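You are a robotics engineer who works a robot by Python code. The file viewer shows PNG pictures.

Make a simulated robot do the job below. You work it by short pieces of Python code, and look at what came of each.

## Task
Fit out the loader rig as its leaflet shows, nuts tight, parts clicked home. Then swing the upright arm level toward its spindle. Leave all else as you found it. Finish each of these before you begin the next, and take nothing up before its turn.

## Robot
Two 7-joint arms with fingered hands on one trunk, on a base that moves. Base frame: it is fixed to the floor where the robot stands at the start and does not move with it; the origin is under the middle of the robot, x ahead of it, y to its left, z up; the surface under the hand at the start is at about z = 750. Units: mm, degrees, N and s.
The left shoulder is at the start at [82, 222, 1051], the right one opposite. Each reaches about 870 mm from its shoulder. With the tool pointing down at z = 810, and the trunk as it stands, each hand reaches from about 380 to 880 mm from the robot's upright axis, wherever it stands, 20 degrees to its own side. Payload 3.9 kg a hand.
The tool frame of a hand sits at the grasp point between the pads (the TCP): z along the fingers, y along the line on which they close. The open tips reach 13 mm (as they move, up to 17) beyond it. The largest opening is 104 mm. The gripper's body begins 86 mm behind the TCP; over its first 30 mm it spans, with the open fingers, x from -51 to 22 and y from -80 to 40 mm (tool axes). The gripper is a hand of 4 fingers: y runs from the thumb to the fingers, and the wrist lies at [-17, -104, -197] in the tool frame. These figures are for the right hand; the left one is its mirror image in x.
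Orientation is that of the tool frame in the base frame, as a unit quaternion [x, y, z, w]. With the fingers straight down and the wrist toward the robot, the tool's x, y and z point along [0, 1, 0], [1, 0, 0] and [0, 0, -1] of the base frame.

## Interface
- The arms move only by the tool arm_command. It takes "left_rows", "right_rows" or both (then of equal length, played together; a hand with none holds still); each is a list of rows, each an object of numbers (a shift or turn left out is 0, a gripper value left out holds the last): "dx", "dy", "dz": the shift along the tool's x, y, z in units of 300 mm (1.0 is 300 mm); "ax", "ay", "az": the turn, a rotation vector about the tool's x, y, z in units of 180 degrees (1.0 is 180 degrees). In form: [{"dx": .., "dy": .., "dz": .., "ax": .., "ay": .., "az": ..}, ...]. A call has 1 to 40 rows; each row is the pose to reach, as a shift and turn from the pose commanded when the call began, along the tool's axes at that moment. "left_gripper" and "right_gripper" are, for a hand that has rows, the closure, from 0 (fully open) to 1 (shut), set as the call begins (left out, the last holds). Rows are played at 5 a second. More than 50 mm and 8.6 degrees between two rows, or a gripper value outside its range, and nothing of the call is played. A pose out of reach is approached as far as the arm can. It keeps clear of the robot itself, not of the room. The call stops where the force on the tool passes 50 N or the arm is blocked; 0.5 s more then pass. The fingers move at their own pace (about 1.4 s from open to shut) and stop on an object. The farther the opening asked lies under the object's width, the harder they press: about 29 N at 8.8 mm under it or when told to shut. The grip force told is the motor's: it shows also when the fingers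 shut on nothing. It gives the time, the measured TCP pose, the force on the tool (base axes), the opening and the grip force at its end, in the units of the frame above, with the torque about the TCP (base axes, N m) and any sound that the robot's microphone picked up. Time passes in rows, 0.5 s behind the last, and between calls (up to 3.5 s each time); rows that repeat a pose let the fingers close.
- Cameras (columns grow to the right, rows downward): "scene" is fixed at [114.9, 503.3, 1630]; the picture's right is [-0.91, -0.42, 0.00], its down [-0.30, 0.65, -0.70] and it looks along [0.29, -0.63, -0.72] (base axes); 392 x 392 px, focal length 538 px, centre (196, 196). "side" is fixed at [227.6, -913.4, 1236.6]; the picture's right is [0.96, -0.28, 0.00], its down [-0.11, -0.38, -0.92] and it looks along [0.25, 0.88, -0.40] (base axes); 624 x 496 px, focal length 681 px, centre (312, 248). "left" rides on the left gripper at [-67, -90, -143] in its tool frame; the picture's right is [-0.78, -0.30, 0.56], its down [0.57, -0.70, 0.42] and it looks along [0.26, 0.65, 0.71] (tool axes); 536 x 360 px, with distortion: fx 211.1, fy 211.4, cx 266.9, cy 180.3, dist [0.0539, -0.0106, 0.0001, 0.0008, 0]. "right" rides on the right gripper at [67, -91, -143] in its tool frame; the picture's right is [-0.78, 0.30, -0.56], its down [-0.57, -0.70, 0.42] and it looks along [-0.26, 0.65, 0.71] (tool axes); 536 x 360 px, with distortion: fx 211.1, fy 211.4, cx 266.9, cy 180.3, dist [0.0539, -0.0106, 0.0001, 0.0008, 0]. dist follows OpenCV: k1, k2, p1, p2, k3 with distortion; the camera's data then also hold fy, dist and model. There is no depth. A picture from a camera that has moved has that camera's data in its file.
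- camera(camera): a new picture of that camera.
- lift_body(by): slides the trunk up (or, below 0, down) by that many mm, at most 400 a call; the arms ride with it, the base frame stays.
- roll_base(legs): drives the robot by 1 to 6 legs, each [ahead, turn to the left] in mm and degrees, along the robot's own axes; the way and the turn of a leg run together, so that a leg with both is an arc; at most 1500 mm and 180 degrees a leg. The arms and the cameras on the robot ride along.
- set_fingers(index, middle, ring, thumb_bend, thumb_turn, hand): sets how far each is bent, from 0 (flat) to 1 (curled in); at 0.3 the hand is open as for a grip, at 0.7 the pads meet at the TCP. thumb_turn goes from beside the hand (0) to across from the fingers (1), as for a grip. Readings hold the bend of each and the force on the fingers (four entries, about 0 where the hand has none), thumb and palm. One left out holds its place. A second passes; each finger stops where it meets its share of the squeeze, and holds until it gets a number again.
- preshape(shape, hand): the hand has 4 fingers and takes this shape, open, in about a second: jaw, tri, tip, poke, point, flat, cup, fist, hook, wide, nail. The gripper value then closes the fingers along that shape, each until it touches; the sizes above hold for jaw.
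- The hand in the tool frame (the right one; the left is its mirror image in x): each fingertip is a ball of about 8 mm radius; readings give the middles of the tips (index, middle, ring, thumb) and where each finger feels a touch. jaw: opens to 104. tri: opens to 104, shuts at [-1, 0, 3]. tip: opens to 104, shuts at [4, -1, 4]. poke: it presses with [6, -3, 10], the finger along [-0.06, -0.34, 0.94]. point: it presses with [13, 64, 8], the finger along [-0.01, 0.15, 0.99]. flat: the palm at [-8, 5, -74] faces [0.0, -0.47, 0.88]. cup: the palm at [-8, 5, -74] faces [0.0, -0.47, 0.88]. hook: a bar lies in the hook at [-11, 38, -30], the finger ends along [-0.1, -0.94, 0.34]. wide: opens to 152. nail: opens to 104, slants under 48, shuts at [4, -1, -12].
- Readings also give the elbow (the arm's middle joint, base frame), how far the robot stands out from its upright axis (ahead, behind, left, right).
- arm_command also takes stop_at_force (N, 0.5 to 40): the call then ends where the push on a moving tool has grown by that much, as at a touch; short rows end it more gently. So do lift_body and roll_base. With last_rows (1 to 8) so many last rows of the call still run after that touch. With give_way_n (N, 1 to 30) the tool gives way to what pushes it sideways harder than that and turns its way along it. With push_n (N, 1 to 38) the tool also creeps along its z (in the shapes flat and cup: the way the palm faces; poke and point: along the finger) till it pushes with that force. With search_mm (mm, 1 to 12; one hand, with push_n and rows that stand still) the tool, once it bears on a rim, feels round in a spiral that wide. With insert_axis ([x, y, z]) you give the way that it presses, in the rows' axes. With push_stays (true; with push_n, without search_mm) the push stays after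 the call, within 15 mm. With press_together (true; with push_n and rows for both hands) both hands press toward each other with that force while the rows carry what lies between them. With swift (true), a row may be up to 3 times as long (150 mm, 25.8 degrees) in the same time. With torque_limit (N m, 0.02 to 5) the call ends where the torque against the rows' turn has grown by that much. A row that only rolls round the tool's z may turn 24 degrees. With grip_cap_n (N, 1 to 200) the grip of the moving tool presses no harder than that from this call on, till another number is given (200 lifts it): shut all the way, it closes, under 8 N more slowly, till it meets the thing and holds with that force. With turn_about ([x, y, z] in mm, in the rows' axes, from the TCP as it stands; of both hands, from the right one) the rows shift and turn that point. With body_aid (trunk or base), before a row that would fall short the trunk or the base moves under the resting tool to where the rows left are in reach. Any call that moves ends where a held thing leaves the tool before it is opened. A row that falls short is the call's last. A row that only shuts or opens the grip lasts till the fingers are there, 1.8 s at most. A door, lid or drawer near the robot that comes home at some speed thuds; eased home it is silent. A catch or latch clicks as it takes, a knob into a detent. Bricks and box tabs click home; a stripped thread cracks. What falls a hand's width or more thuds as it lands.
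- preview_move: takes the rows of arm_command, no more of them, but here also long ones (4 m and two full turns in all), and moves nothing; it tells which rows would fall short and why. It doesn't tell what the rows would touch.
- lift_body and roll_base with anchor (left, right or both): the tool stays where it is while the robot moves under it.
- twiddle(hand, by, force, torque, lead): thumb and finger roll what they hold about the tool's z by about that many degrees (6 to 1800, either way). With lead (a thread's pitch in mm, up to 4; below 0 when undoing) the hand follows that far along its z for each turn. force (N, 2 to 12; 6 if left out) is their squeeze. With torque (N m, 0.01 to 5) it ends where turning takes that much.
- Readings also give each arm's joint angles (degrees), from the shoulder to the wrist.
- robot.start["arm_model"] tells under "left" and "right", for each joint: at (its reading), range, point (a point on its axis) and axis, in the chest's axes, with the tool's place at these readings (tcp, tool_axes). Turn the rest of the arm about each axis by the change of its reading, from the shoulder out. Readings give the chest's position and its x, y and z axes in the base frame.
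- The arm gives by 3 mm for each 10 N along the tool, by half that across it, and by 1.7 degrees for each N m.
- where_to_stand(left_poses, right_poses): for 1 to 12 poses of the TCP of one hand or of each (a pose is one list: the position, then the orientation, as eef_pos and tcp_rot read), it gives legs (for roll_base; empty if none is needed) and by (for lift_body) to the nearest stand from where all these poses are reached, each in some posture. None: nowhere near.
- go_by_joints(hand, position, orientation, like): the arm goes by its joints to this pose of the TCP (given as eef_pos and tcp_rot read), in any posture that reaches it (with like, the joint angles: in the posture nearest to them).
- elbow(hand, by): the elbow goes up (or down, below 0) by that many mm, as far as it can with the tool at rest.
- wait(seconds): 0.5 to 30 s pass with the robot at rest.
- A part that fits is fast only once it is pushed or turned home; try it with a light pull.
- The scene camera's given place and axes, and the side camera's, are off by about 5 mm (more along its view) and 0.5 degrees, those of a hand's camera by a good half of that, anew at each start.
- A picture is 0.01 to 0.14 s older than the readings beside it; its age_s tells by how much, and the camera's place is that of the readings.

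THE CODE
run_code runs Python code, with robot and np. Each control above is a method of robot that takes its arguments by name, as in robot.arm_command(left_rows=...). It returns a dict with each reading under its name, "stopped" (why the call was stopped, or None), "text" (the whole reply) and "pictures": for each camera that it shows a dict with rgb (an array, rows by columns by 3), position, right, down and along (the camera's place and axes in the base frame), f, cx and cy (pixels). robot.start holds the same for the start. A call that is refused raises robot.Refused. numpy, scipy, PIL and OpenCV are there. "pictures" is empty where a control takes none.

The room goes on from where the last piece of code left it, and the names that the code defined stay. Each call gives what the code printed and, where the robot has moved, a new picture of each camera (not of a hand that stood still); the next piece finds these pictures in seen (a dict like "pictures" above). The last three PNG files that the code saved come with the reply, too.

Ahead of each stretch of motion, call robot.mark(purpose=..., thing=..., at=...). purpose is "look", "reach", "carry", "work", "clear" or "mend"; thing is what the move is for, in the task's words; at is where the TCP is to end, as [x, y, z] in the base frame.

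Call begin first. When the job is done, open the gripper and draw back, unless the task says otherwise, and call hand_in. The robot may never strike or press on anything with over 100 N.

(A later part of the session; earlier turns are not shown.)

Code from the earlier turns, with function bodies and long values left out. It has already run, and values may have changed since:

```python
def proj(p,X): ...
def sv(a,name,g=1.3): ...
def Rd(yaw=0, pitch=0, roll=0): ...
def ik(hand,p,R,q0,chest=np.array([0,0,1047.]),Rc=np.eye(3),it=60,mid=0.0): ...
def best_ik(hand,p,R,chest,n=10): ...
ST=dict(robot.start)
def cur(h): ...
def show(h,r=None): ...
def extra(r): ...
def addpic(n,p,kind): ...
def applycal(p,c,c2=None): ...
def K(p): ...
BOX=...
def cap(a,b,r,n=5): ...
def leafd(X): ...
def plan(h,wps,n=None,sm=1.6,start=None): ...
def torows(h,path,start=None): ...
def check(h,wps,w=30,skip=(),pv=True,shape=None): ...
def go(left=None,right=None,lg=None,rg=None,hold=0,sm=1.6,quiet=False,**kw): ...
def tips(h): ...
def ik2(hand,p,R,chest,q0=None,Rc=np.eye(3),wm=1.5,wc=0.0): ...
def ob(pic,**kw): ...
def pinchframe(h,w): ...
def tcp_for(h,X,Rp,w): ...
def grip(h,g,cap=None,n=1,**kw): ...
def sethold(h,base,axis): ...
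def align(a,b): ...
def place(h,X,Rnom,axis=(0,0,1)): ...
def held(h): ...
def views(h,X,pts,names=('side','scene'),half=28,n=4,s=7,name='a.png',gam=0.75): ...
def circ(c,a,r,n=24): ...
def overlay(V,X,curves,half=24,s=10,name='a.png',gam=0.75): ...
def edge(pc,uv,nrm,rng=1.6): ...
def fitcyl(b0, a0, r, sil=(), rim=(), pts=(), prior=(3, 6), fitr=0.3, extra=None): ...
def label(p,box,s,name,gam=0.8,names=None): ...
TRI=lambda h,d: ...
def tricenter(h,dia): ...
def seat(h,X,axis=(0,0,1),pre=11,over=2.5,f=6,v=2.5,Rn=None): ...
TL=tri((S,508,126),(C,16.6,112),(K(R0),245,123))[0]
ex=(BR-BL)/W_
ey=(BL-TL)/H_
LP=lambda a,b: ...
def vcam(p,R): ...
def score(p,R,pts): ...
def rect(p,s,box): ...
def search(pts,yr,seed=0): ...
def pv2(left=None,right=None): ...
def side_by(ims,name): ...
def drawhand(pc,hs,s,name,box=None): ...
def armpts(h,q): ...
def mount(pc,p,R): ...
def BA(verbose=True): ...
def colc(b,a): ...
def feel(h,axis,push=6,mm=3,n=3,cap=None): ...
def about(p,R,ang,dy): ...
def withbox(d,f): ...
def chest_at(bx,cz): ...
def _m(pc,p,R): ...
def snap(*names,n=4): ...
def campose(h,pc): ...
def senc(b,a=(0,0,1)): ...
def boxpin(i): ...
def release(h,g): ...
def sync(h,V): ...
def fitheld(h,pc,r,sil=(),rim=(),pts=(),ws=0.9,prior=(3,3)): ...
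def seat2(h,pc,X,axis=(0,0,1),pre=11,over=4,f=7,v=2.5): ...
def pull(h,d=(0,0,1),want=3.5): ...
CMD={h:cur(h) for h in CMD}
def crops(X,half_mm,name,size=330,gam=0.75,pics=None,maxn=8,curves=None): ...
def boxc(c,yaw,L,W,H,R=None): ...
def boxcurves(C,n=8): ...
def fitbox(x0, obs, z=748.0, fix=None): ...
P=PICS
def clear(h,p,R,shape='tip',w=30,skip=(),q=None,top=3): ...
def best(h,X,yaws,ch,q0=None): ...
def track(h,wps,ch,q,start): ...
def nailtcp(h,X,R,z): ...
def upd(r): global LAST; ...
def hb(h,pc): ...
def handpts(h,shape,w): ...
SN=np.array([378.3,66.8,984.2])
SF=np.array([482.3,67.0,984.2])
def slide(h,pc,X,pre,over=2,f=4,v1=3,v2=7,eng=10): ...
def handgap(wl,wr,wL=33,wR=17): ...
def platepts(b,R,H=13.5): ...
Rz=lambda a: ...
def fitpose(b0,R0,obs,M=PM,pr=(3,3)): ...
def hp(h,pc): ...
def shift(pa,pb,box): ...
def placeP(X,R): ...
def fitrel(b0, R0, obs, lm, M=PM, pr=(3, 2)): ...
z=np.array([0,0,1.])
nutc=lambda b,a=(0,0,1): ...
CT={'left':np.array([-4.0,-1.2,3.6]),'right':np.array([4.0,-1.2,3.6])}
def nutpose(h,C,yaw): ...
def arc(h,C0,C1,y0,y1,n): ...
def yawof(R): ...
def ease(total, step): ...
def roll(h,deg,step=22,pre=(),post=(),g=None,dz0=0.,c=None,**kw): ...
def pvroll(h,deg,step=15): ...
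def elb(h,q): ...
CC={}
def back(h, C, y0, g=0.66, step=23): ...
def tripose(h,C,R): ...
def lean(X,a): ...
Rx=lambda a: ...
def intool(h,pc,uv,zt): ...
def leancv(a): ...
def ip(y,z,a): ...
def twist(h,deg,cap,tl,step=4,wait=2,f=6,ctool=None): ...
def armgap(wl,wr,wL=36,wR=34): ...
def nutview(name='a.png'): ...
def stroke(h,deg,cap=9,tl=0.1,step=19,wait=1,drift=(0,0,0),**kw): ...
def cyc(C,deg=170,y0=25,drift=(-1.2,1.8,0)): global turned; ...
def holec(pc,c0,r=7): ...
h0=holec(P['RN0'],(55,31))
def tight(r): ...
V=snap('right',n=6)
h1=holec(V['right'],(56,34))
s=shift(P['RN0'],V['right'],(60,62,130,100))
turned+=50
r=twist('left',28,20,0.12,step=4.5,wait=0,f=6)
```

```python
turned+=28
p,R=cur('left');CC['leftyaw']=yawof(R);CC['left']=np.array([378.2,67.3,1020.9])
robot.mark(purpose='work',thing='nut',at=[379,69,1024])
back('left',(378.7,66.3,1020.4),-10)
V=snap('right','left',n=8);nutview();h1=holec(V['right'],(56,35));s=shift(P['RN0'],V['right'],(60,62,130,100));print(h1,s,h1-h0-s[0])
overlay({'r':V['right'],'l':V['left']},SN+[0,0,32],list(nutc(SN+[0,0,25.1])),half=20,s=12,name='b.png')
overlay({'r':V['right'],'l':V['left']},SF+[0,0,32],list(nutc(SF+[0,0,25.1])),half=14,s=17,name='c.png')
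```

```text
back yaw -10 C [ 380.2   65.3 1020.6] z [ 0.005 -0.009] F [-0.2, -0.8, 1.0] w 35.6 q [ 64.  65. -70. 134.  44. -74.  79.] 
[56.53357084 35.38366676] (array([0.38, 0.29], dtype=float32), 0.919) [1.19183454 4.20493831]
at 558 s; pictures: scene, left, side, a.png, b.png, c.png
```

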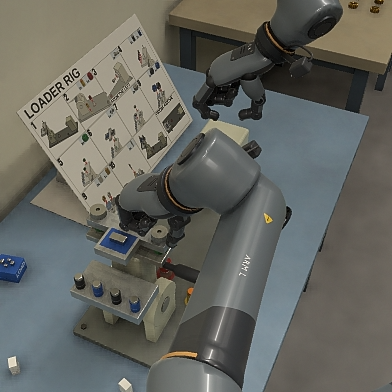

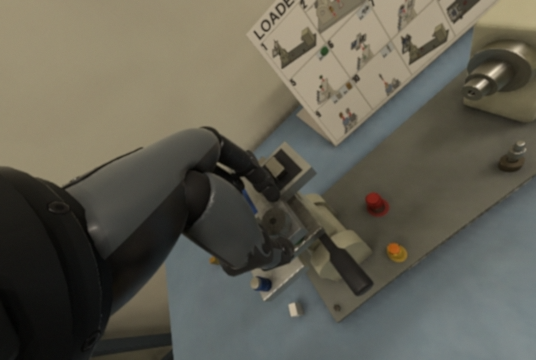

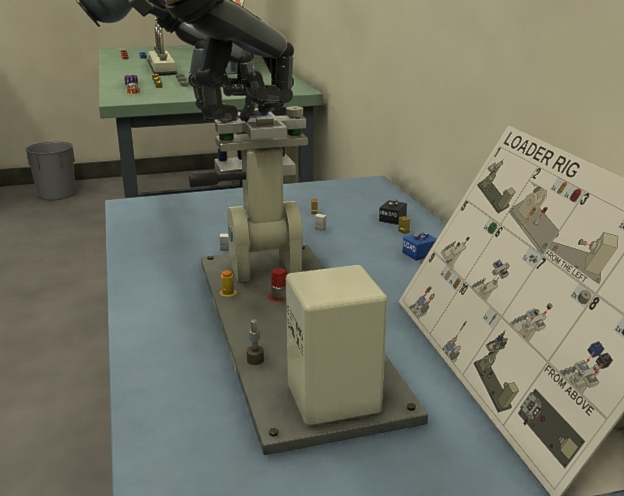

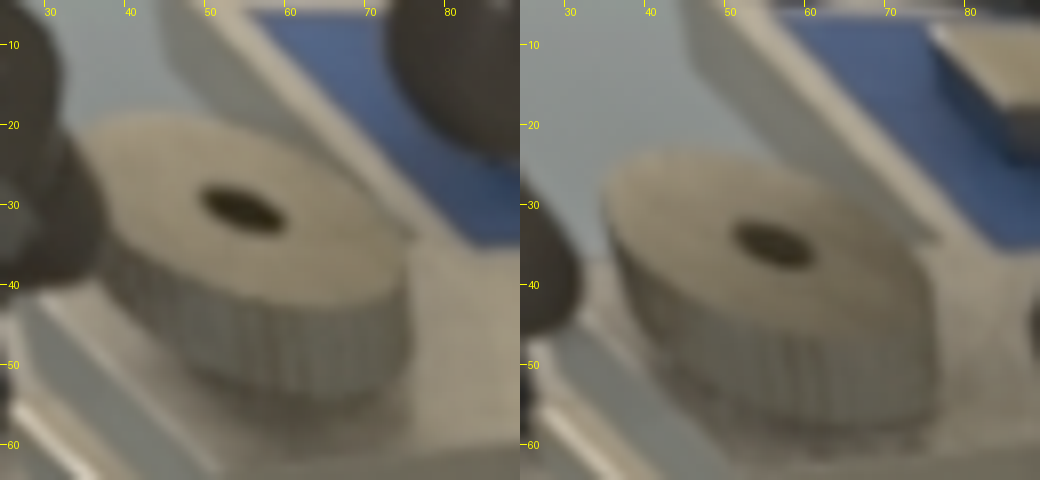

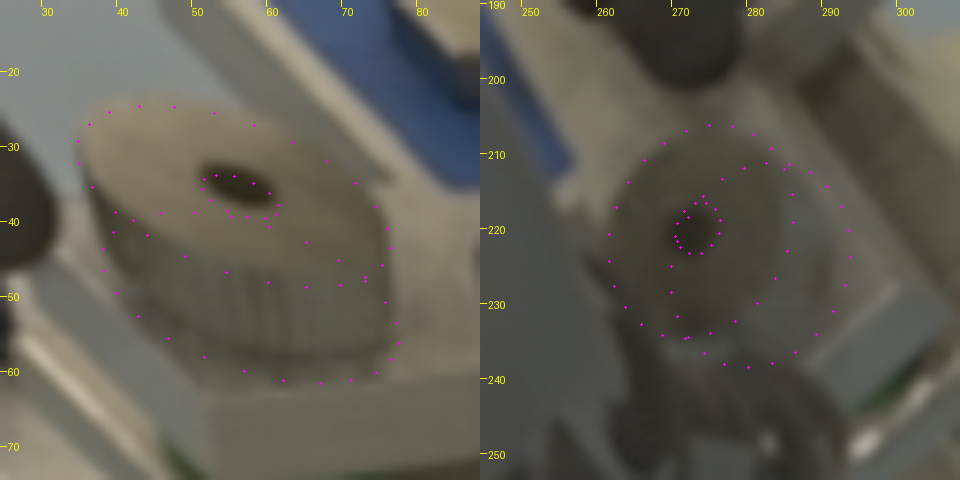

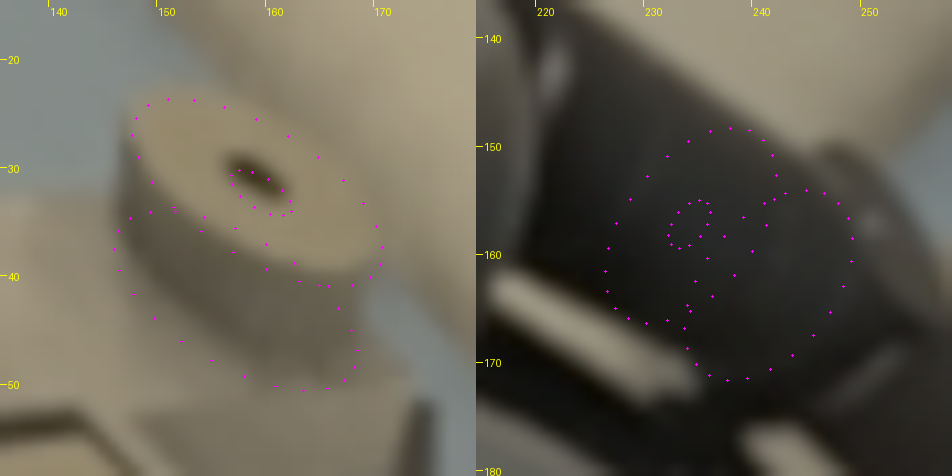

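```python
robot.mark(purpose='work',thing='nut',at=[379,69,1024])
p,R=CMD['left'];pt=p+[-1.4,0.7,-0.6]
r=go(left=[(pt,Rd(-10),3)],lg=1.0,grip_cap_n=20,sm=0.5,hold=1);print(ST['left_touch'],ST['left_fingertips'])
assert ST['left_touch'][0] is not None and ST['left_touch'][3] is not None and np.hypot(*ST['left_force'][:2])<5
r=twist('left',80,20,0.11,step=6,wait=0,f=6)
print(yawof(cur('left')[1]),ST['left_joint angles'])
```

```text
left p [ 380.6   69.8 1024. ] z [-0.003 -0.003 -1.   ] y [ 0.986 -0.169 -0.003] F [1.9, 0.5, 4.1] M [-0.1, -0.18, 0.0] w 21.1 gf 20.3 stopped None
   err [-0.1  1.1  0.6] [-0.15  0.18  0.27] q [64.7, 65.3, -70.4, 134.3, 44.2, -75.1, 78.9]
  > left joints allow a turn about the tool's z of: [240.0, -100.0]
[[-6.6, 11.4, 3.9], None, None, [-1.3, -12.9, 3.1]] [[-7.3, 15.8, 3.6], [10.5, -2.7, -48.6], [30.0, -6.8, -54.6], [-0.4, -19.0, 2.8]]
turned 35.5 C [ 377.    65.  1018.9] F [-0.5, -1.1, 1.0] M [-0.02, -0.08, 0.05] w 14.1 gf 20.2 [-8.3, 11.7, 2.6] [6.3, -12.7, 0.8] [[-7.2, 9.8, 2.7], None, None, [5.2, -10.6, 0.9]] [17.8, 0.0, 0.0, 0.1, 16.3, 0.0] stopped in row 9 (left hand): the force on the tool changed by as much as was asked; the commanded pose now lies on the row's line, as far along as the tool got 
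-45.228276894172524 [66.2, 72.4, -69.3, 130.7, 65.6, -50.8, 35.5]
at 561 s; pictures: scene, left, side
```

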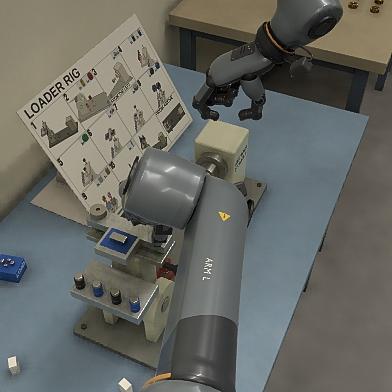

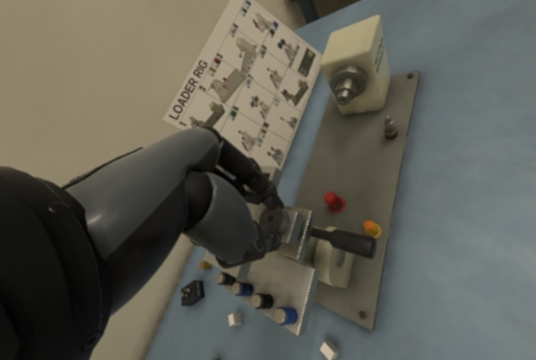

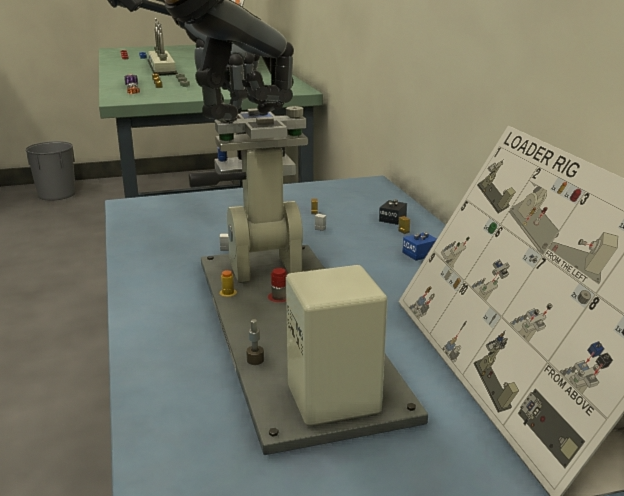

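```python
robot.mark(purpose='work',thing='nut',at=[379,69,1025])
p,R=CMD['left']
pt,Rt=nutpose('left',(378.9,66.4,1021.0),-50)
r=go(left=[(p,R,1),(p+[0,0,0.1],R,0.1),(pt,Rt,3)],lg=0.68,sm=0.5)
V=snap('side','left','right',n=6);print(shift(P['S3'],V['side'],(212,124,284,152)),ST['left_fingertips'])
overlay({'r':V['right'],'l':V['left']},SN+[0,0,32],list(nutc(SN+[0,0,25.1])),half=20,s=12,name='b.png')
p,R=cur('left');print((p+R.apply(CT['left'])).round(1));p,R=campose('left',V['left']);print((p+R.apply(CT['left'])).round(1))
```

```text
left p [ 382.2   68.1 1025.8] z [ 0.003  0.003 -1.   ] y [ 0.643 -0.766 -0.001] F [-0.3, -1.0, -0.8] M [-0.02, 0.0, -0.02] w 33.9 gf 0.1 stopped None
   err [0.1 0.8 1.4] [ 0.19 -0.18 -0.01] q [66.9, 72.6, -69.0, 129.6, 70.0, -49.3, 27.8]
  > left joints allow a turn about the tool's z of: [200.0, -140.0]
(array([-0.12,  0.17], dtype=float32), 0.924) [[-8.6, 23.8, 3.9], [10.9, -2.3, -45.9], [29.9, -7.3, -53.9], [0.0, -26.2, 2.9]]
[ 379.    67.3 1022.4]
[ 380.    67.4 1021.6]
at 563 s; pictures: scene, left, side, b.png
```

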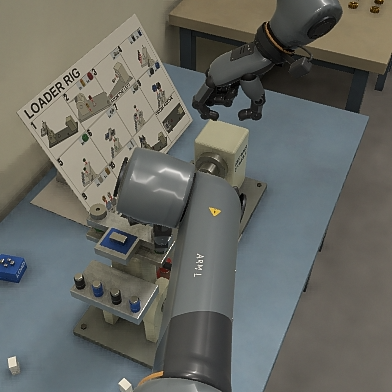

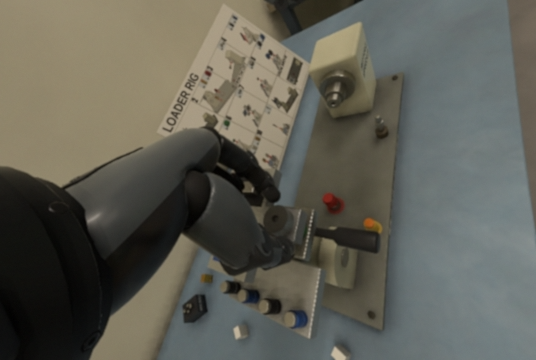

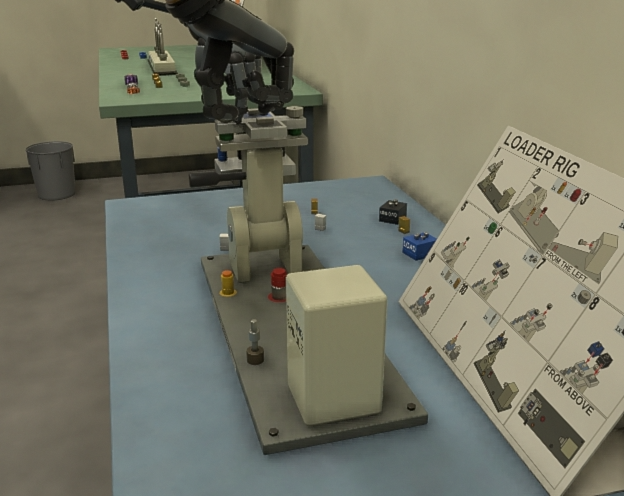

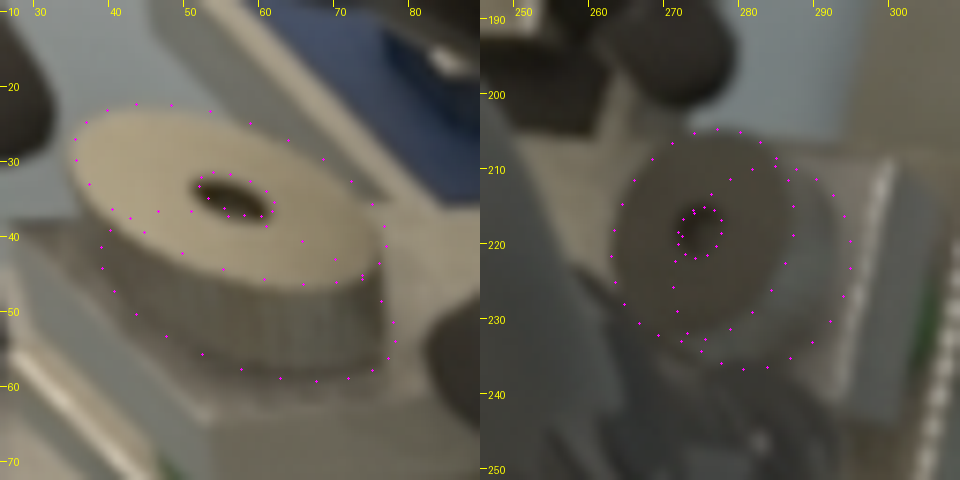

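```python
robot.mark(purpose='work',thing='nut',at=[381,68,1024])
p,R=CMD['left']
r=go(left=[(p+[-0.3,-0.2,-0.6],R,3)],lg=1.0,grip_cap_n=20,sm=0.5,hold=1);print(ST['left_touch'],ST['left_fingertips'])
assert ST['left_touch'][0] is not None and ST['left_touch'][3] is not None and np.hypot(*ST['left_force'][:2])<5 and ST['left_force'][2]<2.5
r=twist('left',40,20,0.12,step=4.5,wait=0,f=6)
print(yawof(cur('left')[1]),ST['left_joint angles'])
```

```text
left p [ 382.6   67.8 1022.5] z [ 0.003  0.003 -1.   ] y [ 0.643 -0.766 -0.001] F [-1.6, -0.1, -0.5] M [0.01, -0.01, 0.01] w 21.1 gf 9.4 stopped None
   err [ 0.8  0.4 -1.9] [ 0.11 -0.11 -0.01] q [66.7, 72.6, -69.1, 129.7, 69.5, -49.2, 28.1]
  > left joints allow a turn about the tool's z of: [200.0, -140.0]
[[-7.1, 10.3, 3.9], None, None, [-0.5, -12.3, 1.5]] [[-8.7, 14.5, 4.3], [11.1, -3.0, -52.7], [30.0, -7.4, -59.9], [0.2, -19.5, 2.0]]
turned 39.9 C [ 378.4   66.2 1020.6] F [-1.8, 0.5, -0.3] M [-0.02, 0.04, 0.03] w 16.1 gf 19.6 [-7.8, 12.1, 3.0] [2.5, -15.8, 2.1] [[-7.3, 10.5, 3.0], None, None, [0.9, -13.7, 2.4]] [15.7, 0.0, 0.0, 0.0, 15.8, 0.0]  
-89.88540836457956 [67.8, 65.3, -62.5, 113.7, 108.3, -58.0, -33.8]
at 567 s; pictures: scene, left, side
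```

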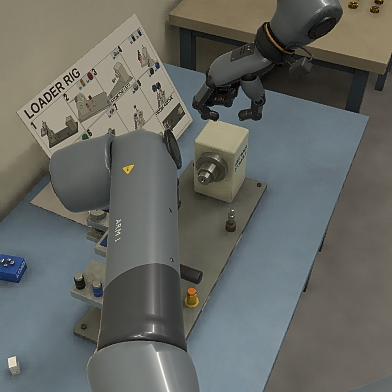

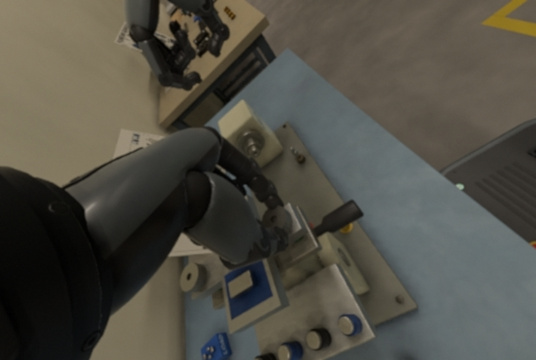

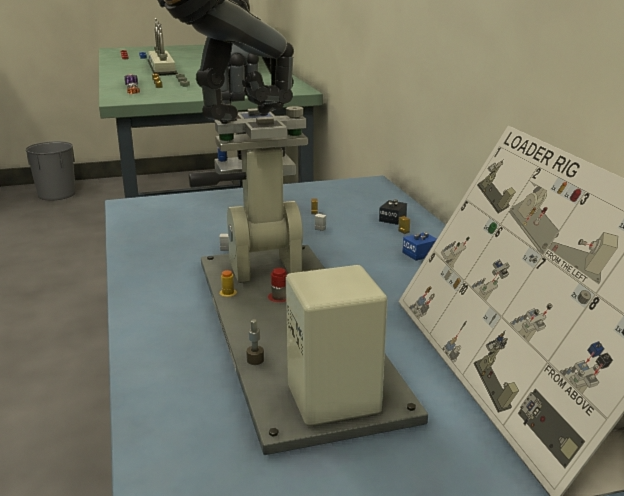

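```python
turned+=75
r=twist('left',50,20,0.12,step=4.5,wait=0,f=6)
print(yawof(cur('left')[1]),ST['left_joint angles'])
V=snap('right','side',n=6);nutview()
```

```text
turned 42.1 C [ 379.9   65.6 1021.7] F [-0.4, 0.2, -0.1] M [-0.01, 0.04, 0.17] w 15.1 gf 20.1 [-7.8, 13.2, 3.9] [0.3, -16.1, 2.2] [[-7.9, 9.4, 4.1], None, None, [-0.2, -12.5, 1.6]] [18.2, 0.0, 0.0, 0.1, 17.7, 0.0] stopped in row 12 (left hand): the torque grew by the amount asked; the commanded pose is now the measured one 
-131.94376187834837 [70.6, 50.2, -59.1, 94.0, 120.2, -86.4, -75.2]
at 571 s; pictures: scene, left, side, a.png
```

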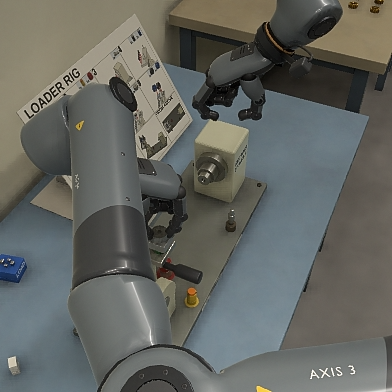

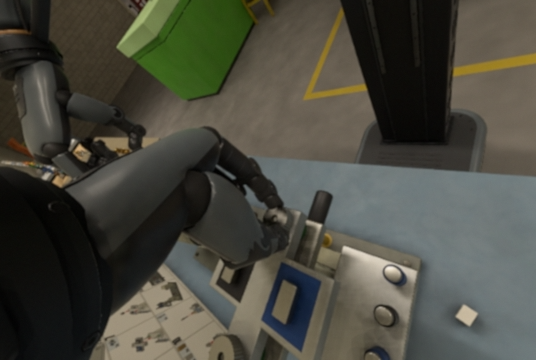

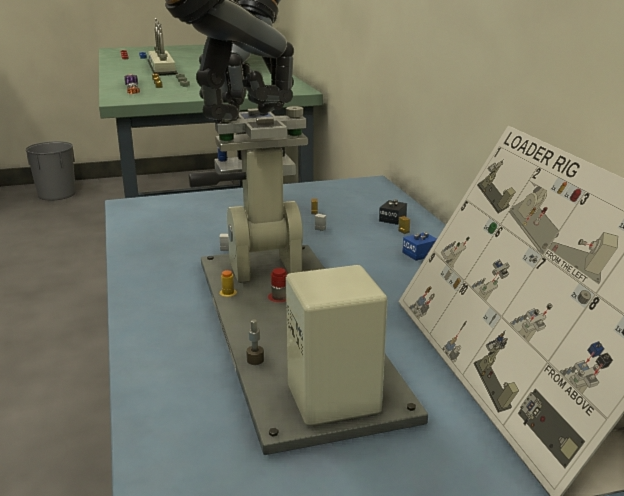

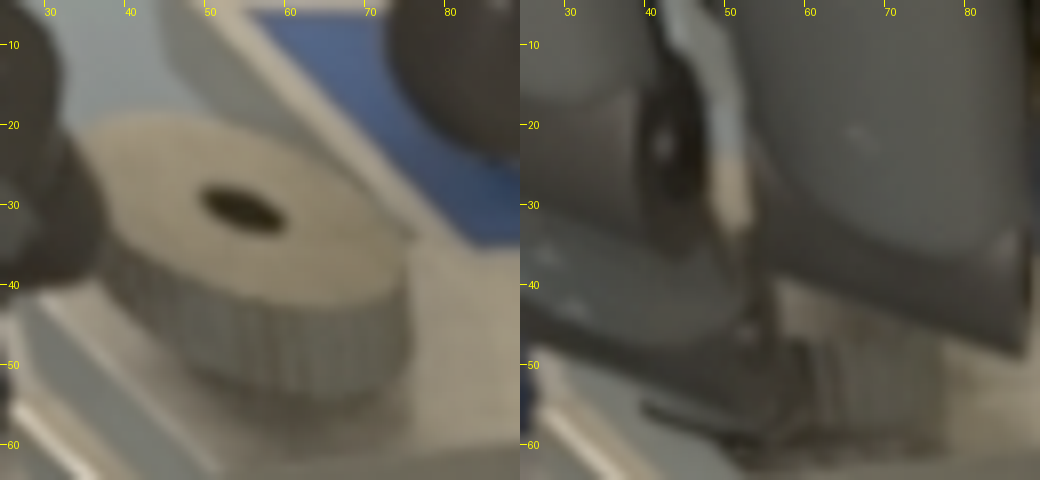

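```python
robot.mark(purpose='work',thing='nut',at=[379,69,1025])
r=twist('left',10,27,0.12,step=2.5,wait=2,f=5)
print(yawof(cur('left')[1]),ST['left_joint angles'])
```

```text
turned 9.6 C [ 380.8   67.9 1021. ] F [-1.2, 0.4, 0.2] M [-0.04, 0.02, 0.26] w 13.3 gf 27.1 [-7.7, 12.2, 4.6] [1.4, -16.1, 1.8] [[-8.8, 10.9, 4.4], None, None, [1.3, -12.6, 2.1]] [25.7, 0.0, 0.0, 0.1, 25.0, 0.0]  
-141.54285264715318 [71.5, 47.0, -59.0, 90.6, 120.5, -92.5, -82.9]
at 573 s; pictures: scene, left, side
```

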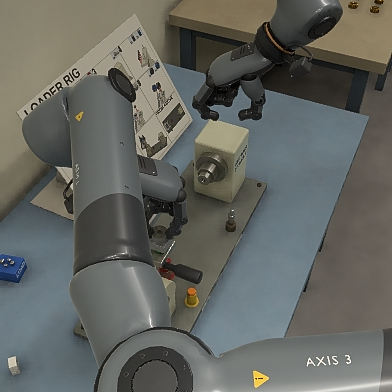

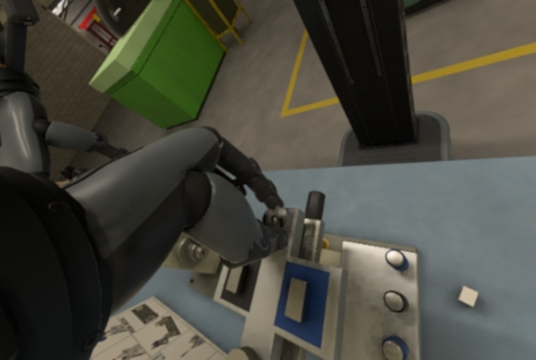

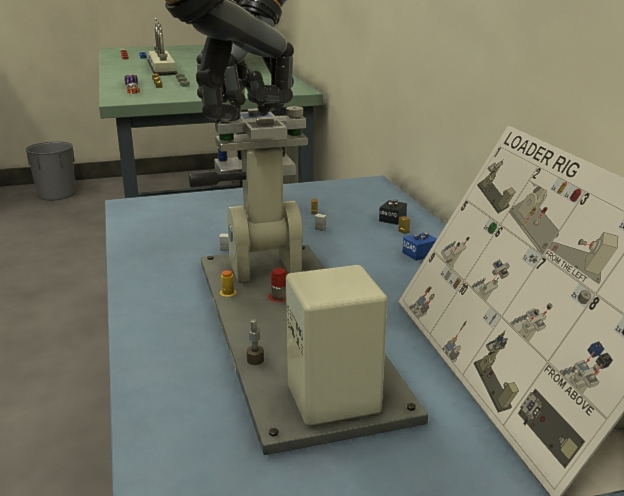

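```python
robot.mark(purpose='clear',thing='nut',at=[380,69,1045])
release('left',0.67)
p,R=CMD['left']
pF,RF=nutpose('left',(SF[0]+0.6,SF[1]-0.2,1021.2),-72)
wl=[(p+z*22,R,10),(pF+z*22+[-6,0,0],Rd(-76),22),(pF+z*12,RF,8),(pF,RF,5)]
check('left',wl,w=35,pv=False);assert pv2(left=wl)
robot.mark(purpose='reach',thing='nut',at=[float(x) for x in pF])
r=go(left=wl[:3]);
V=snap('side','left','right',n=6);print(shift(P['S3'],V['side'],(212,124,284,152)),ST['left_fingertips'])
overlay({'r':V['right'],'l':V['left']},SF+[0,0,32],list(nutc(SF+[0,0,25.1])),half=20,s=12,name='b.png')
p,R=cur('left');print((p+R.apply(CT['left'])).round(1));p,R=campose('left',V['left']);print((p+R.apply(CT['left'])).round(1),proj(K(V['left']),SF+[0,0,38.4]))
```

```text
left p [ 382.4   63.6 1024. ] z [ 0.003 -0.008 -1.   ] y [-0.787 -0.616  0.003] F [0.1, -0.8, -0.3] M [0.04, 0.0, 0.0] w 36.5 gf 0.1 stopped None
   tips [[-9.4, 23.7, 3.9], [10.9, -4.0, -45.4], [29.6, -7.1, -54.9], [0.2, -26.0, 2.1]] ff [0.0, 0.0, 0.0, 0.0, 0.1, 0.0]
  > left joints allow a turn about the tool's z of: [110.0, -230.0]
left 17 rows; q end [ 67.  54. -59.  95.  97. -59. -22.] err 0.0 min margin 23 [(5.4, 'bar', 0, [-7, 26, 4]), (5.5, 'wing', 0, [0, -26, 2]), (10.2, 'studN', 0, [-7, 26, 4]), (10.7, 'studF', 16, [0, -26, 2])]
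every row is in reach
left p [ 483.5   65.2 1035.5] z [-0.006 -0.001 -1.   ] y [ 0.306 -0.952 -0.001] F [-0.7, -0.6, -0.1] M [0.01, -0.01, 0.02] w 36.5 gf 0.1 stopped None
   err [-2.7 -1.2 -1.1] [-0.05  0.34 -0.17] q [74.2, 56.5, -66.3, 95.3, 103.1, -56.2, -23.0]
  > left joints allow a turn about the tool's z of: [80.0, -210.0]
(array([-0.15,  0.11], dtype=float32), 0.97) [[-9.4, 23.7, 3.9], [10.9, -4.0, -45.4], [30.0, -6.5, -53.6], [0.2, -26.0, 2.1]]
[ 480.2   65.6 1032.1]
[ 481.2   66.7 1032.6] [278.6690595  223.12854803]
at 577 s; pictures: scene, left, side, b.png
```

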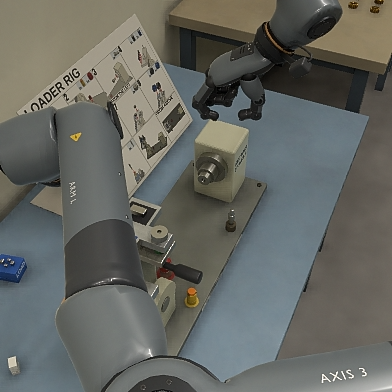

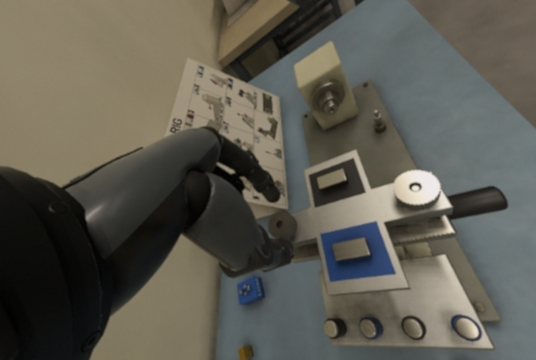

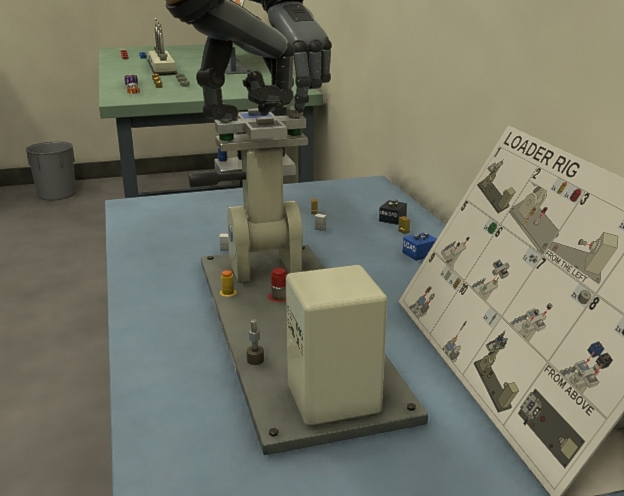

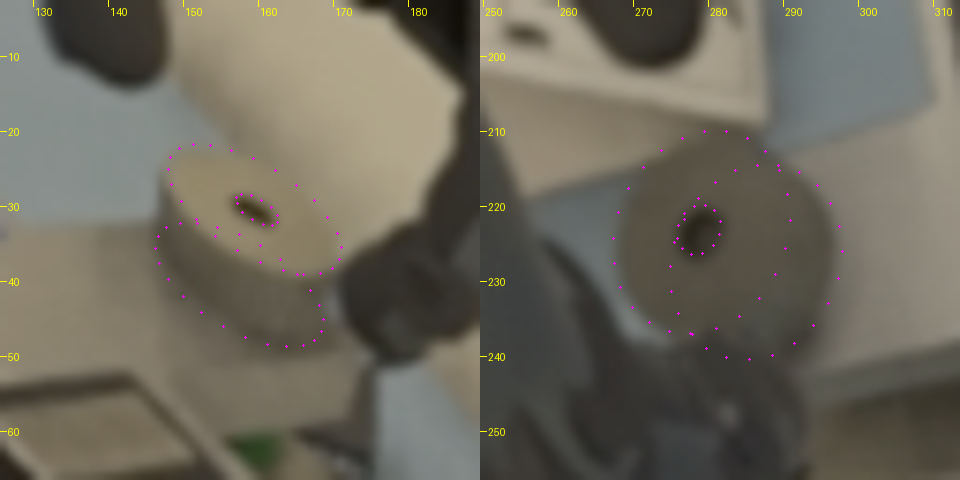

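```python
p,R=CMD['left'];d=np.array([2.0,0.5,-11.8])
r=go(left=[(p+[d[0],d[1],-4],R,5),(p+d,R,4)],stop_at_force=3,sm=1.0)
V=snap('left',n=6);print(holec(V['left'],(274,218),5))
robot.mark(purpose='work',thing='nut',at=[float(x) for x in pF])
grip('left',1.0,cap=27,n=2);print(ST['left_touch'])
t=np.array([x for x in ST['left_touch'] if x is not None]);print(t.mean(0))
```

```text
left p [ 487.    64.5 1024.5] z [-0.006 -0.001 -1.   ] y [ 0.304 -0.953 -0.001] F [0.0, 0.0, 0.4] M [0.02, -0.01, -0.01] w 36.5 gf 0.1 stopped None
   err [-0.1 -1.9  0.1] [-0.03  0.2  -0.21] q [73.3, 55.7, -66.7, 94.6, 102.4, -55.4, -23.7]
  > left joints allow a turn about the tool's z of: [80.0, -210.0]
[273.38177458 218.43597122]
left p [ 486.5   65.7 1025.3] z [-0.006 -0.001 -1.   ] y [ 0.306 -0.952 -0.001] F [-1.1, 0.1, -0.6] M [0.0, -0.02, 0.02] w 20.3 gf 27.2 stopped None
   tips [[-8.6, 13.3, 2.3], [11.0, -3.6, -51.5], [30.3, -7.0, -59.0], [1.7, -19.3, 2.7]] ff [18.0, 0.1, 0.0, 0.0, 17.7, 0.0]
  > left joints allow a turn about the tool's z of: [80.0, -210.0]
[[-5.8, 8.6, 3.3], None, None, [0.0, -14.1, 2.2]]
[-2.9  -2.75  2.75]
at 580 s; pictures: scene, left, side
```

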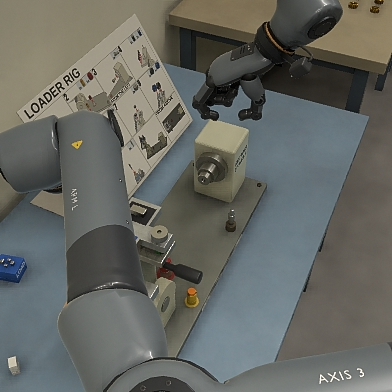

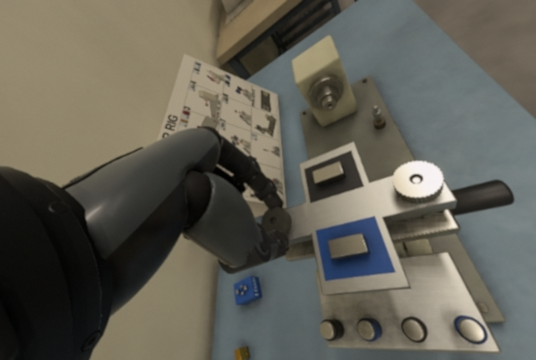

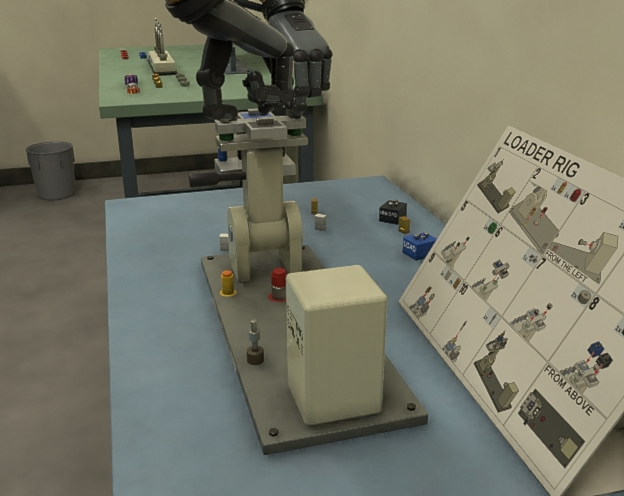

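```python
r=twist('left',18,27,0.24,step=3,wait=1,f=6)
print(yawof(cur('left')[1]))
```

```text
turned 17.7 C [ 483.2   67.5 1021.4] F [0.5, -1.1, -0.1] M [-0.02, 0.0, 0.22] w 19.3 gf 26.9 [-7.8, 13.2, 3.8] [-0.6, -20.0, 2.1] [[-7.5, 9.1, 3.0], None, None, [-2.3, -14.0, 2.2]] [25.0, 0.0, 0.0, 0.0, 23.4, 0.1]  
-89.88563731851586
at 583 s; pictures: scene, left, side
```

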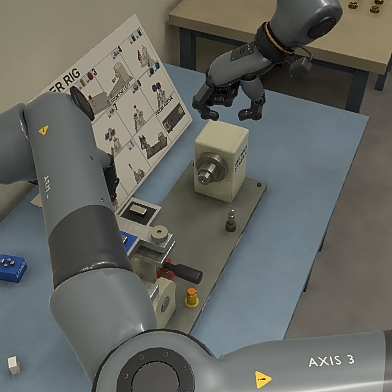

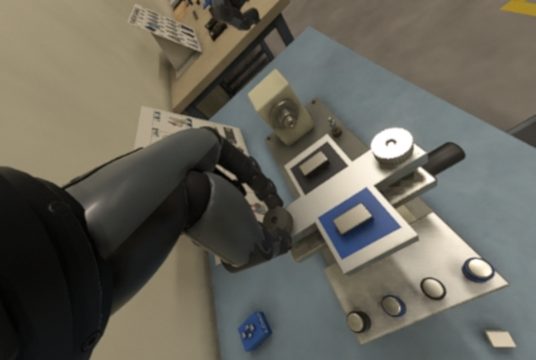

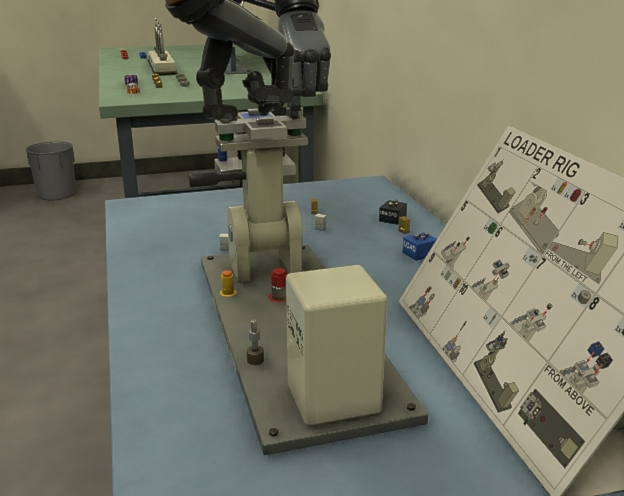

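```python
print(TL,ex,ey)
res=[]
for n,p_ in P.items():
    if 'f32' not in p_: continue
    k=K(p_);X=TL+ex*300+ey*170;d=(X-k['position'])@k['along']
    if d>50:
        u,v=proj(k,X);H,W=p_['rgb'].shape[:2]
        if 0<u<W and 0<v<H: 
            a=np.linalg.norm(proj(k,X+ex)-(u,v));b=np.linalg.norm(proj(k,X+ey)-(u,v));res.append((round(min(a,b),2),n,round(u),round(v)))
print(sorted(res)[::-1])
best=sorted(res)[-1][1]
sv(rect(P[best],3,(0,0,425,300)),'a.png')
V=snap('side',n=12)
sv(rect(V['side'],3,(0,0,425,300)),'b.png')
```

```text
[ 753.6  -84.2 1011.6] [-0.02689991 -0.99963756 -0.00107075] [-0.49853473  0.01592496 -0.86672344]
[(np.float64(0.82), 'R7', 223, 59), (np.float64(0.71), 'S4', 561, 331), (np.float64(0.71), 'S3', 561, 331), (np.float64(0.71), 'S2', 561, 331), (np.float64(0.71), 'S', 561, 331), (np.float64(0.7), 'R5', 466, 93), (np.float64(0.54), 'R8', 208, 71), (np.float64(0.53), 'L9', 363, 41), (np.float64(0.46), 'L18', 376, 23), (np.float64(0.43), 'R12', 346, 258), (np.float64(0.43), 'R11', 346, 258), (np.float64(0.42), 'R0', 309, 282), (np.float64(0.4), 'R6', 274, 144), (np.float64(0.39), 'RN1', 334, 230), (np.float64(0.39), 'RN0', 334, 229), (np.float64(0.39), 'R9', 335, 227), (np.float64(0.39), 'R13', 333, 229), (np.float64(0.36), 'L8', 295, 203), (np.float64(0.34), 'R1', 296, 245), (np.float64(0.34), 'L7', 311, 209), (np.float64(0.32), 'C4', 144, 103), (np.float64(0.32), 'C3', 144, 103), (np.float64(0.32), 'C2', 144, 103), (np.float64(0.32), 'C', 144, 103), (np.float64(0.29), 'L15', 283, 70), (np.float64(0.26), 'L13', 291, 36), (np.float64(0.23), 'L19', 151, 8), (np.float64(0.23), 'L14', 276, 83), (np.float64(0.21), 'L20', 219, 142), (np.float64(0.2), 'L6', 255, 104), (np.float64(0.19), 'L16', 264, 61), (np.float64(0.18), 'L10', 258, 52)]
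at 583 s; pictures: a.png, b.png
```

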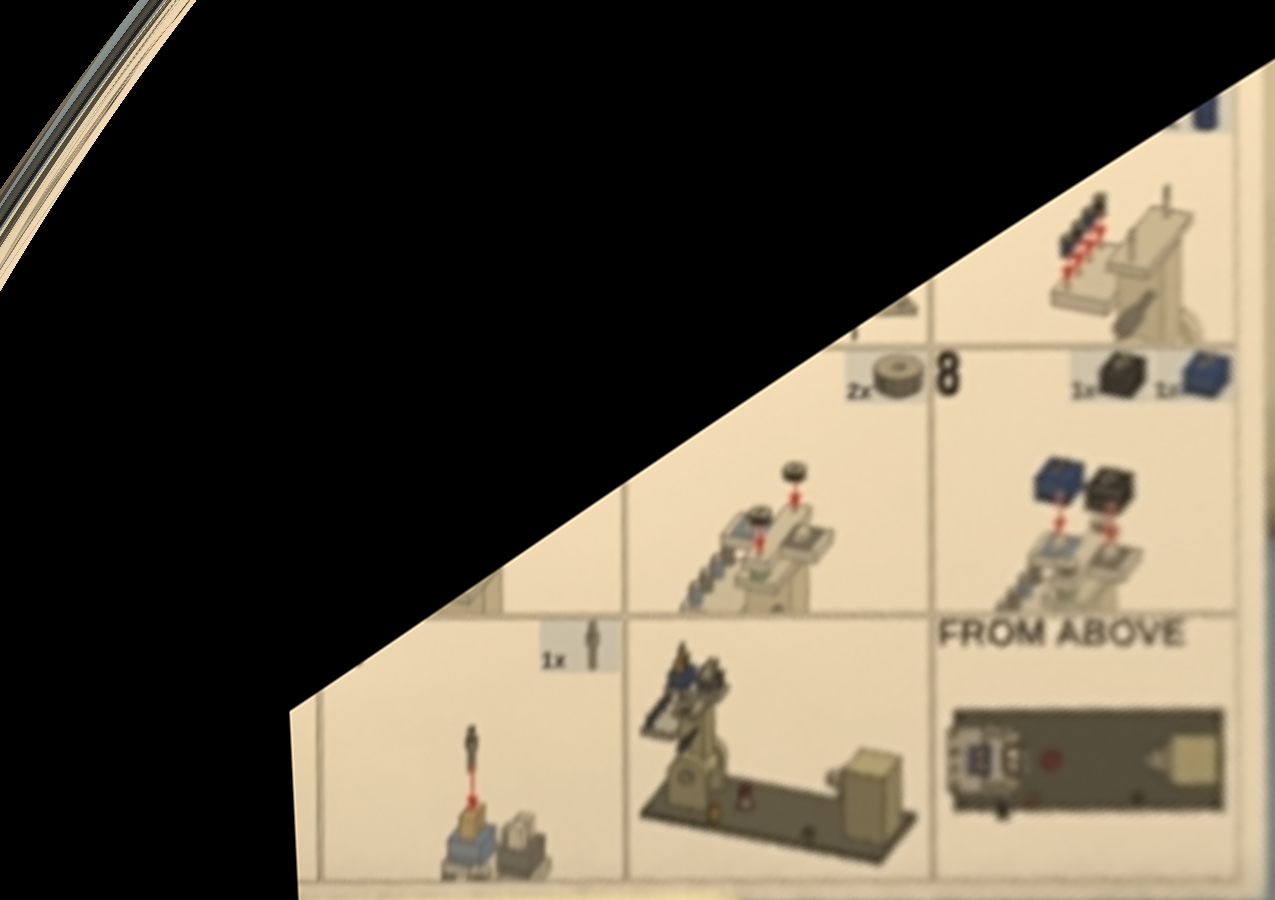

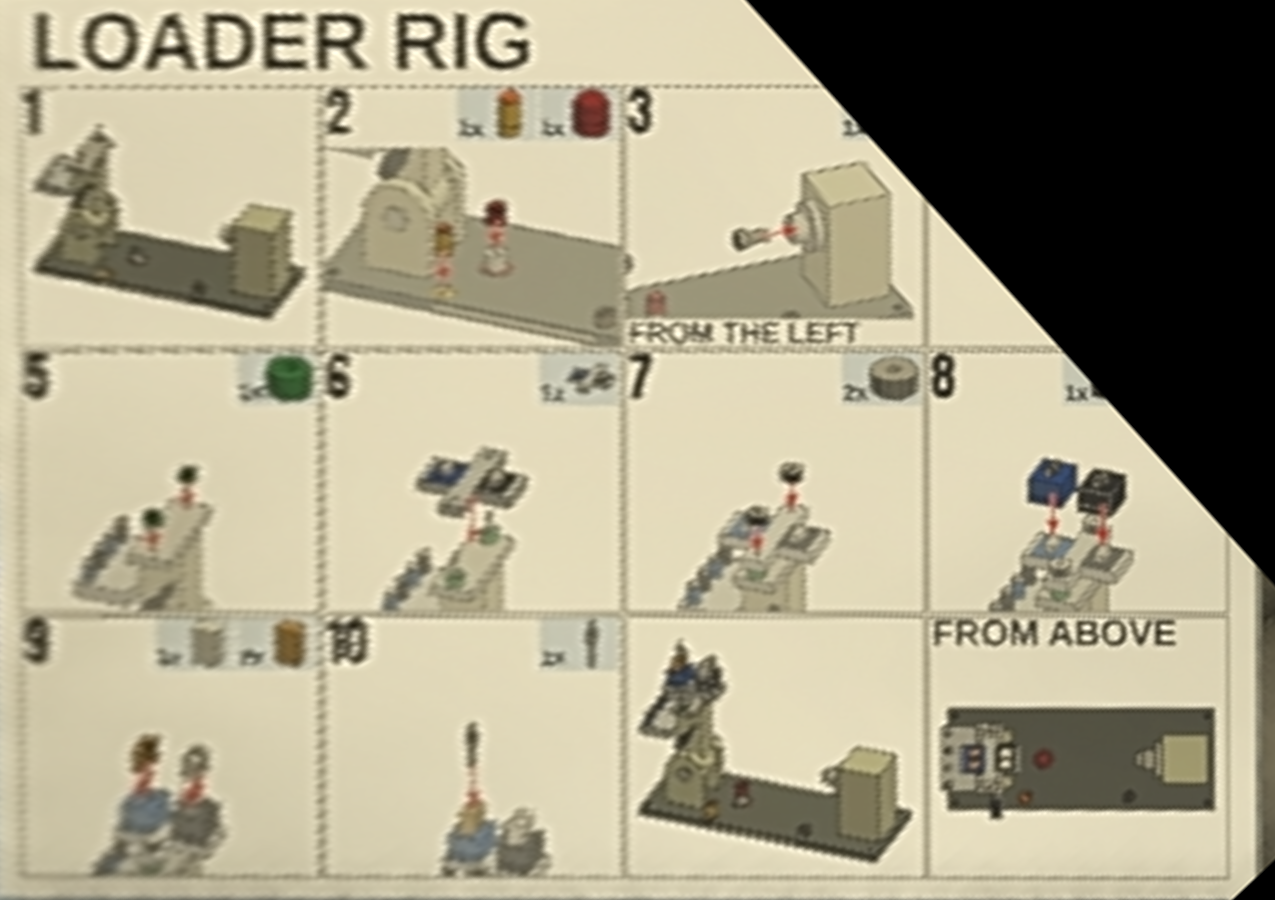

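```python
print({k:ST[k] for k in ST if 'stand' in k or 'base' in k or 'trunk' in k})
BOX['studN']=((366,54.5,1009),(390.6,79,1023));BOX['studF']=((470,54.5,1009),(494.6,79.3,1023))
def best(h,p,R,chest,seeds):
    out=[]
    for s in seeds:
        q,e,m=ik2(h,p,R,chest,s,wc=0.005);out.append((round(m) if e<1 else -round(e),q.round()))
    return max(out,key=lambda x:x[0])
seeds=[[67,54,-59,95,97,-59,-22],[66,52,-69,129,44,-105,110],[60,30,-40,60,80,-50,60]]
poses={'pL':((714,85,770),Rd(13)),'pU':((731,255,770),Rd(46.6)),'sL':((430,97,1031),Rd(0)),'sU':((430,36,1031),Rd(0))}
for bx in(-130,-90,-50,-20,10):
    for cz in(1050,1130,1230,1330):
        print(bx,cz,{n:best('left',p,R,(bx,0,cz),seeds)[0] for n,(p,R) in poses.items()})
```

```text
{'trunk travel left (down, up)': [-689.0, 251.0], 'stands out': [682.0, 235.0, 435.0, 553.0]}
-130 1050 {'pL': -20, 'pU': -37, 'sL': 22, 'sU': 27}
-130 1130 {'pL': -34, 'pU': -51, 'sL': 18, 'sU': 23}
-130 1230 {'pL': -64, 'pU': -80, 'sL': 19, 'sU': 23}
-130 1330 {'pL': -108, 'pU': -121, 'sL': 25, 'sU': 30}
-90 1050 {'pL': 36, 'pU': -8, 'sL': 15, 'sU': 19}
-90 1130 {'pL': -5, 'pU': -21, 'sL': 11, 'sU': 15}
-90 1230 {'pL': -34, 'pU': -49, 'sL': 10, 'sU': 16}
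-90 1330 {'pL': -78, 'pU': -91, 'sL': 17, 'sU': 22}
-50 1050 {'pL': 54, 'pU': 42, 'sL': 7, 'sU': 12}
-50 1130 {'pL': 45, 'pU': 33, 'sL': 2, 'sU': 7}
-50 1230 {'pL': -4, 'pU': -20, 'sL': 4, 'sU': 8}
-50 1330 {'pL': -48, 'pU': -61, 'sL': 11, 'sU': 15}
-20 1050 {'pL': 48, 'pU': 39, 'sL': 2, 'sU': 7}
-20 1130 {'pL': 51, 'pU': 45, 'sL': -2, 'sU': 2}
-20 1230 {'pL': 38, 'pU': 23, 'sL': 0, 'sU': 3}
-20 1330 {'pL': -26, 'pU': -39, 'sL': 6, 'sU': 11}
10 1050 {'pL': 48, 'pU': 36, 'sL': -7, 'sU': 1}
10 1130 {'pL': 50, 'pU': 41, 'sL': -25, 'sU': -5}
10 1230 {'pL': 44, 'pU': 45, 'sL': -2, 'sU': 0}
10 1330 {'pL': -4, 'pU': -18, 'sL': 2, 'sU': 8}
at 583 s; pictures: none, as the robot has not moved
```

```python
def evalp(h,p,R,chest,seeds,w=60,shape='tip',skip=()):
    old=ST['chest position'];ST['chest position']=list(chest);out=[]
    for s in seeds:
        q,e,m=ik2(h,p,R,chest,s,wc=0.005)
        A,ra=armpts(h,q);dm=1e9
        for n,(lo,hi) in BOX.items():
            d=(np.linalg.norm(np.maximum(0,np.maximum(np.array(lo)-A,A-np.array(hi))),axis=1)-ra).min()
            if d<dm:dm,nm=d,n
        out.append((round(m) if e<1 else -round(e),round(dm),nm,q.round().astype(int).tolist()))
    ST['chest position']=old
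    return max(out,key=lambda x:x[0])
poses.update({'jp':((440,97,1060),Rd(-90)),'jp2':((420,36,1060),Rd(-90)),'b1':((725,187,770),Rd(0)),'w1':((386,197,770),Rd(-60))})
for bx,cz in((-85,1030),(-75,1050),(-75,1080),(-65,1100),(-60,1130)):
    print(bx,cz)
    for n,(p,R) in poses.items(): print('   ',n,evalp('left',p,R,(bx,0,cz),seeds))
```

```text
-85 1030
    pL (44, -31, 's3', [79, 22, -77, 46, 53, -59, 64])
    pU (-3, -1, 's4', [86, 18, -111, 21, 87, -59, 77])
    sL (16, 152, 'studN', [79, 66, -45, 128, 74, -99, 75])
    sU (19, 151, 'studN', [112, 66, -79, 125, 84, -82, 85])
    jp (29, 220, 'wing', [85, 65, -45, 98, 124, -86, -29])
    jp2 (33, 200, 'studN', [87, 60, -45, 102, 121, -82, -21])
    b1 (47, 12, 'side', [72, 33, -66, 49, 59, -52, 37])
    w1 (13, 92, 'side', [17, 79, -25, 131, 85, -54, -12])
-75 1050
    pL (46, -28, 's3', [76, 23, -77, 50, 51, -59, 67])
    pU (26, 8, 's4', [78, 23, -85, 28, 59, -64, 80])
    sL (12, 152, 'studN', [83, 71, -53, 132, 76, -92, 79])
    sU (16, 150, 'studN', [95, 63, -64, 128, 76, -91, 86])
    jp (31, 220, 'wing', [81, 67, -43, 103, 124, -84, -29])
    jp2 (35, 203, 'studN', [83, 61, -44, 107, 120, -80, -20])
    b1 (51, 15, 'side', [69, 34, -65, 53, 55, -52, 40])
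    w1 (12, 92, 'side', [16, 81, -28, 132, 82, -50, -12])
-75 1080
    pL (44, -16, 's3', [76, 21, -83, 46, 53, -55, 69])
    pU (-2, 3, 's4', [81, 17, -112, 21, 85, -56, 80])
    sL (9, 152, 'studN', [87, 75, -63, 135, 74, -85, 81])
    sU (15, 144, 'studN', [81, 57, -54, 129, 66, -99, 85])
    jp (34, 220, 'wing', [77, 67, -43, 106, 121, -81, -29])
    jp2 (34, 203, 'studF', [79, 61, -44, 110, 117, -78, -20])
    b1 (47, 14, 'side', [67, 31, -65, 49, 53, -49, 39])
    w1 (14, 91, 'side', [15, 78, -32, 130, 78, -48, -13])
-65 1100
    pL (44, -19, 's3', [71, 21, -76, 48, 45, -56, 69])
    pU (26, 10, 's4', [74, 21, -86, 28, 57, -61, 83])
    sL (7, 152, 'studN', [71, 69, -49, 137, 66, -94, 80])
    sU (11, 150, 'studN', [93, 64, -70, 133, 70, -87, 91])
    jp (34, 220, 'wing', [73, 69, -42, 110, 120, -79, -29])
    jp2 (30, 203, 'studF', [76, 62, -44, 114, 115, -76, -19])
    b1 (50, 16, 'side', [63, 32, -63, 52, 49, -49, 41])
    w1 (13, 93, 'side', [21, 84, -44, 131, 77, -39, -11])
-60 1130
    pL (42, -15, 'top', [68, 19, -76, 46, 42, -54, 70])
    pU (21, 10, 's4', [75, 18, -101, 23, 71, -55, 84])
    sL (5, 152, 'studN', [65, 67, -49, 139, 60, -94, 81])
    sU (9, 146, 'studN', [74, 56, -57, 135, 59, -98, 88])
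    jp (31, 220, 'wing', [68, 69, -41, 113, 118, -77, -29])
    jp2 (27, 203, 'studF', [73, 63, -45, 117, 113, -73, -20])
    b1 (48, 18, 'side', [62, 30, -65, 50, 48, -45, 42])
    w1 (15, 93, 'side', [21, 82, -48, 129, 73, -37, -11])
at 583 s; pictures: none, as the robot has not moved
```

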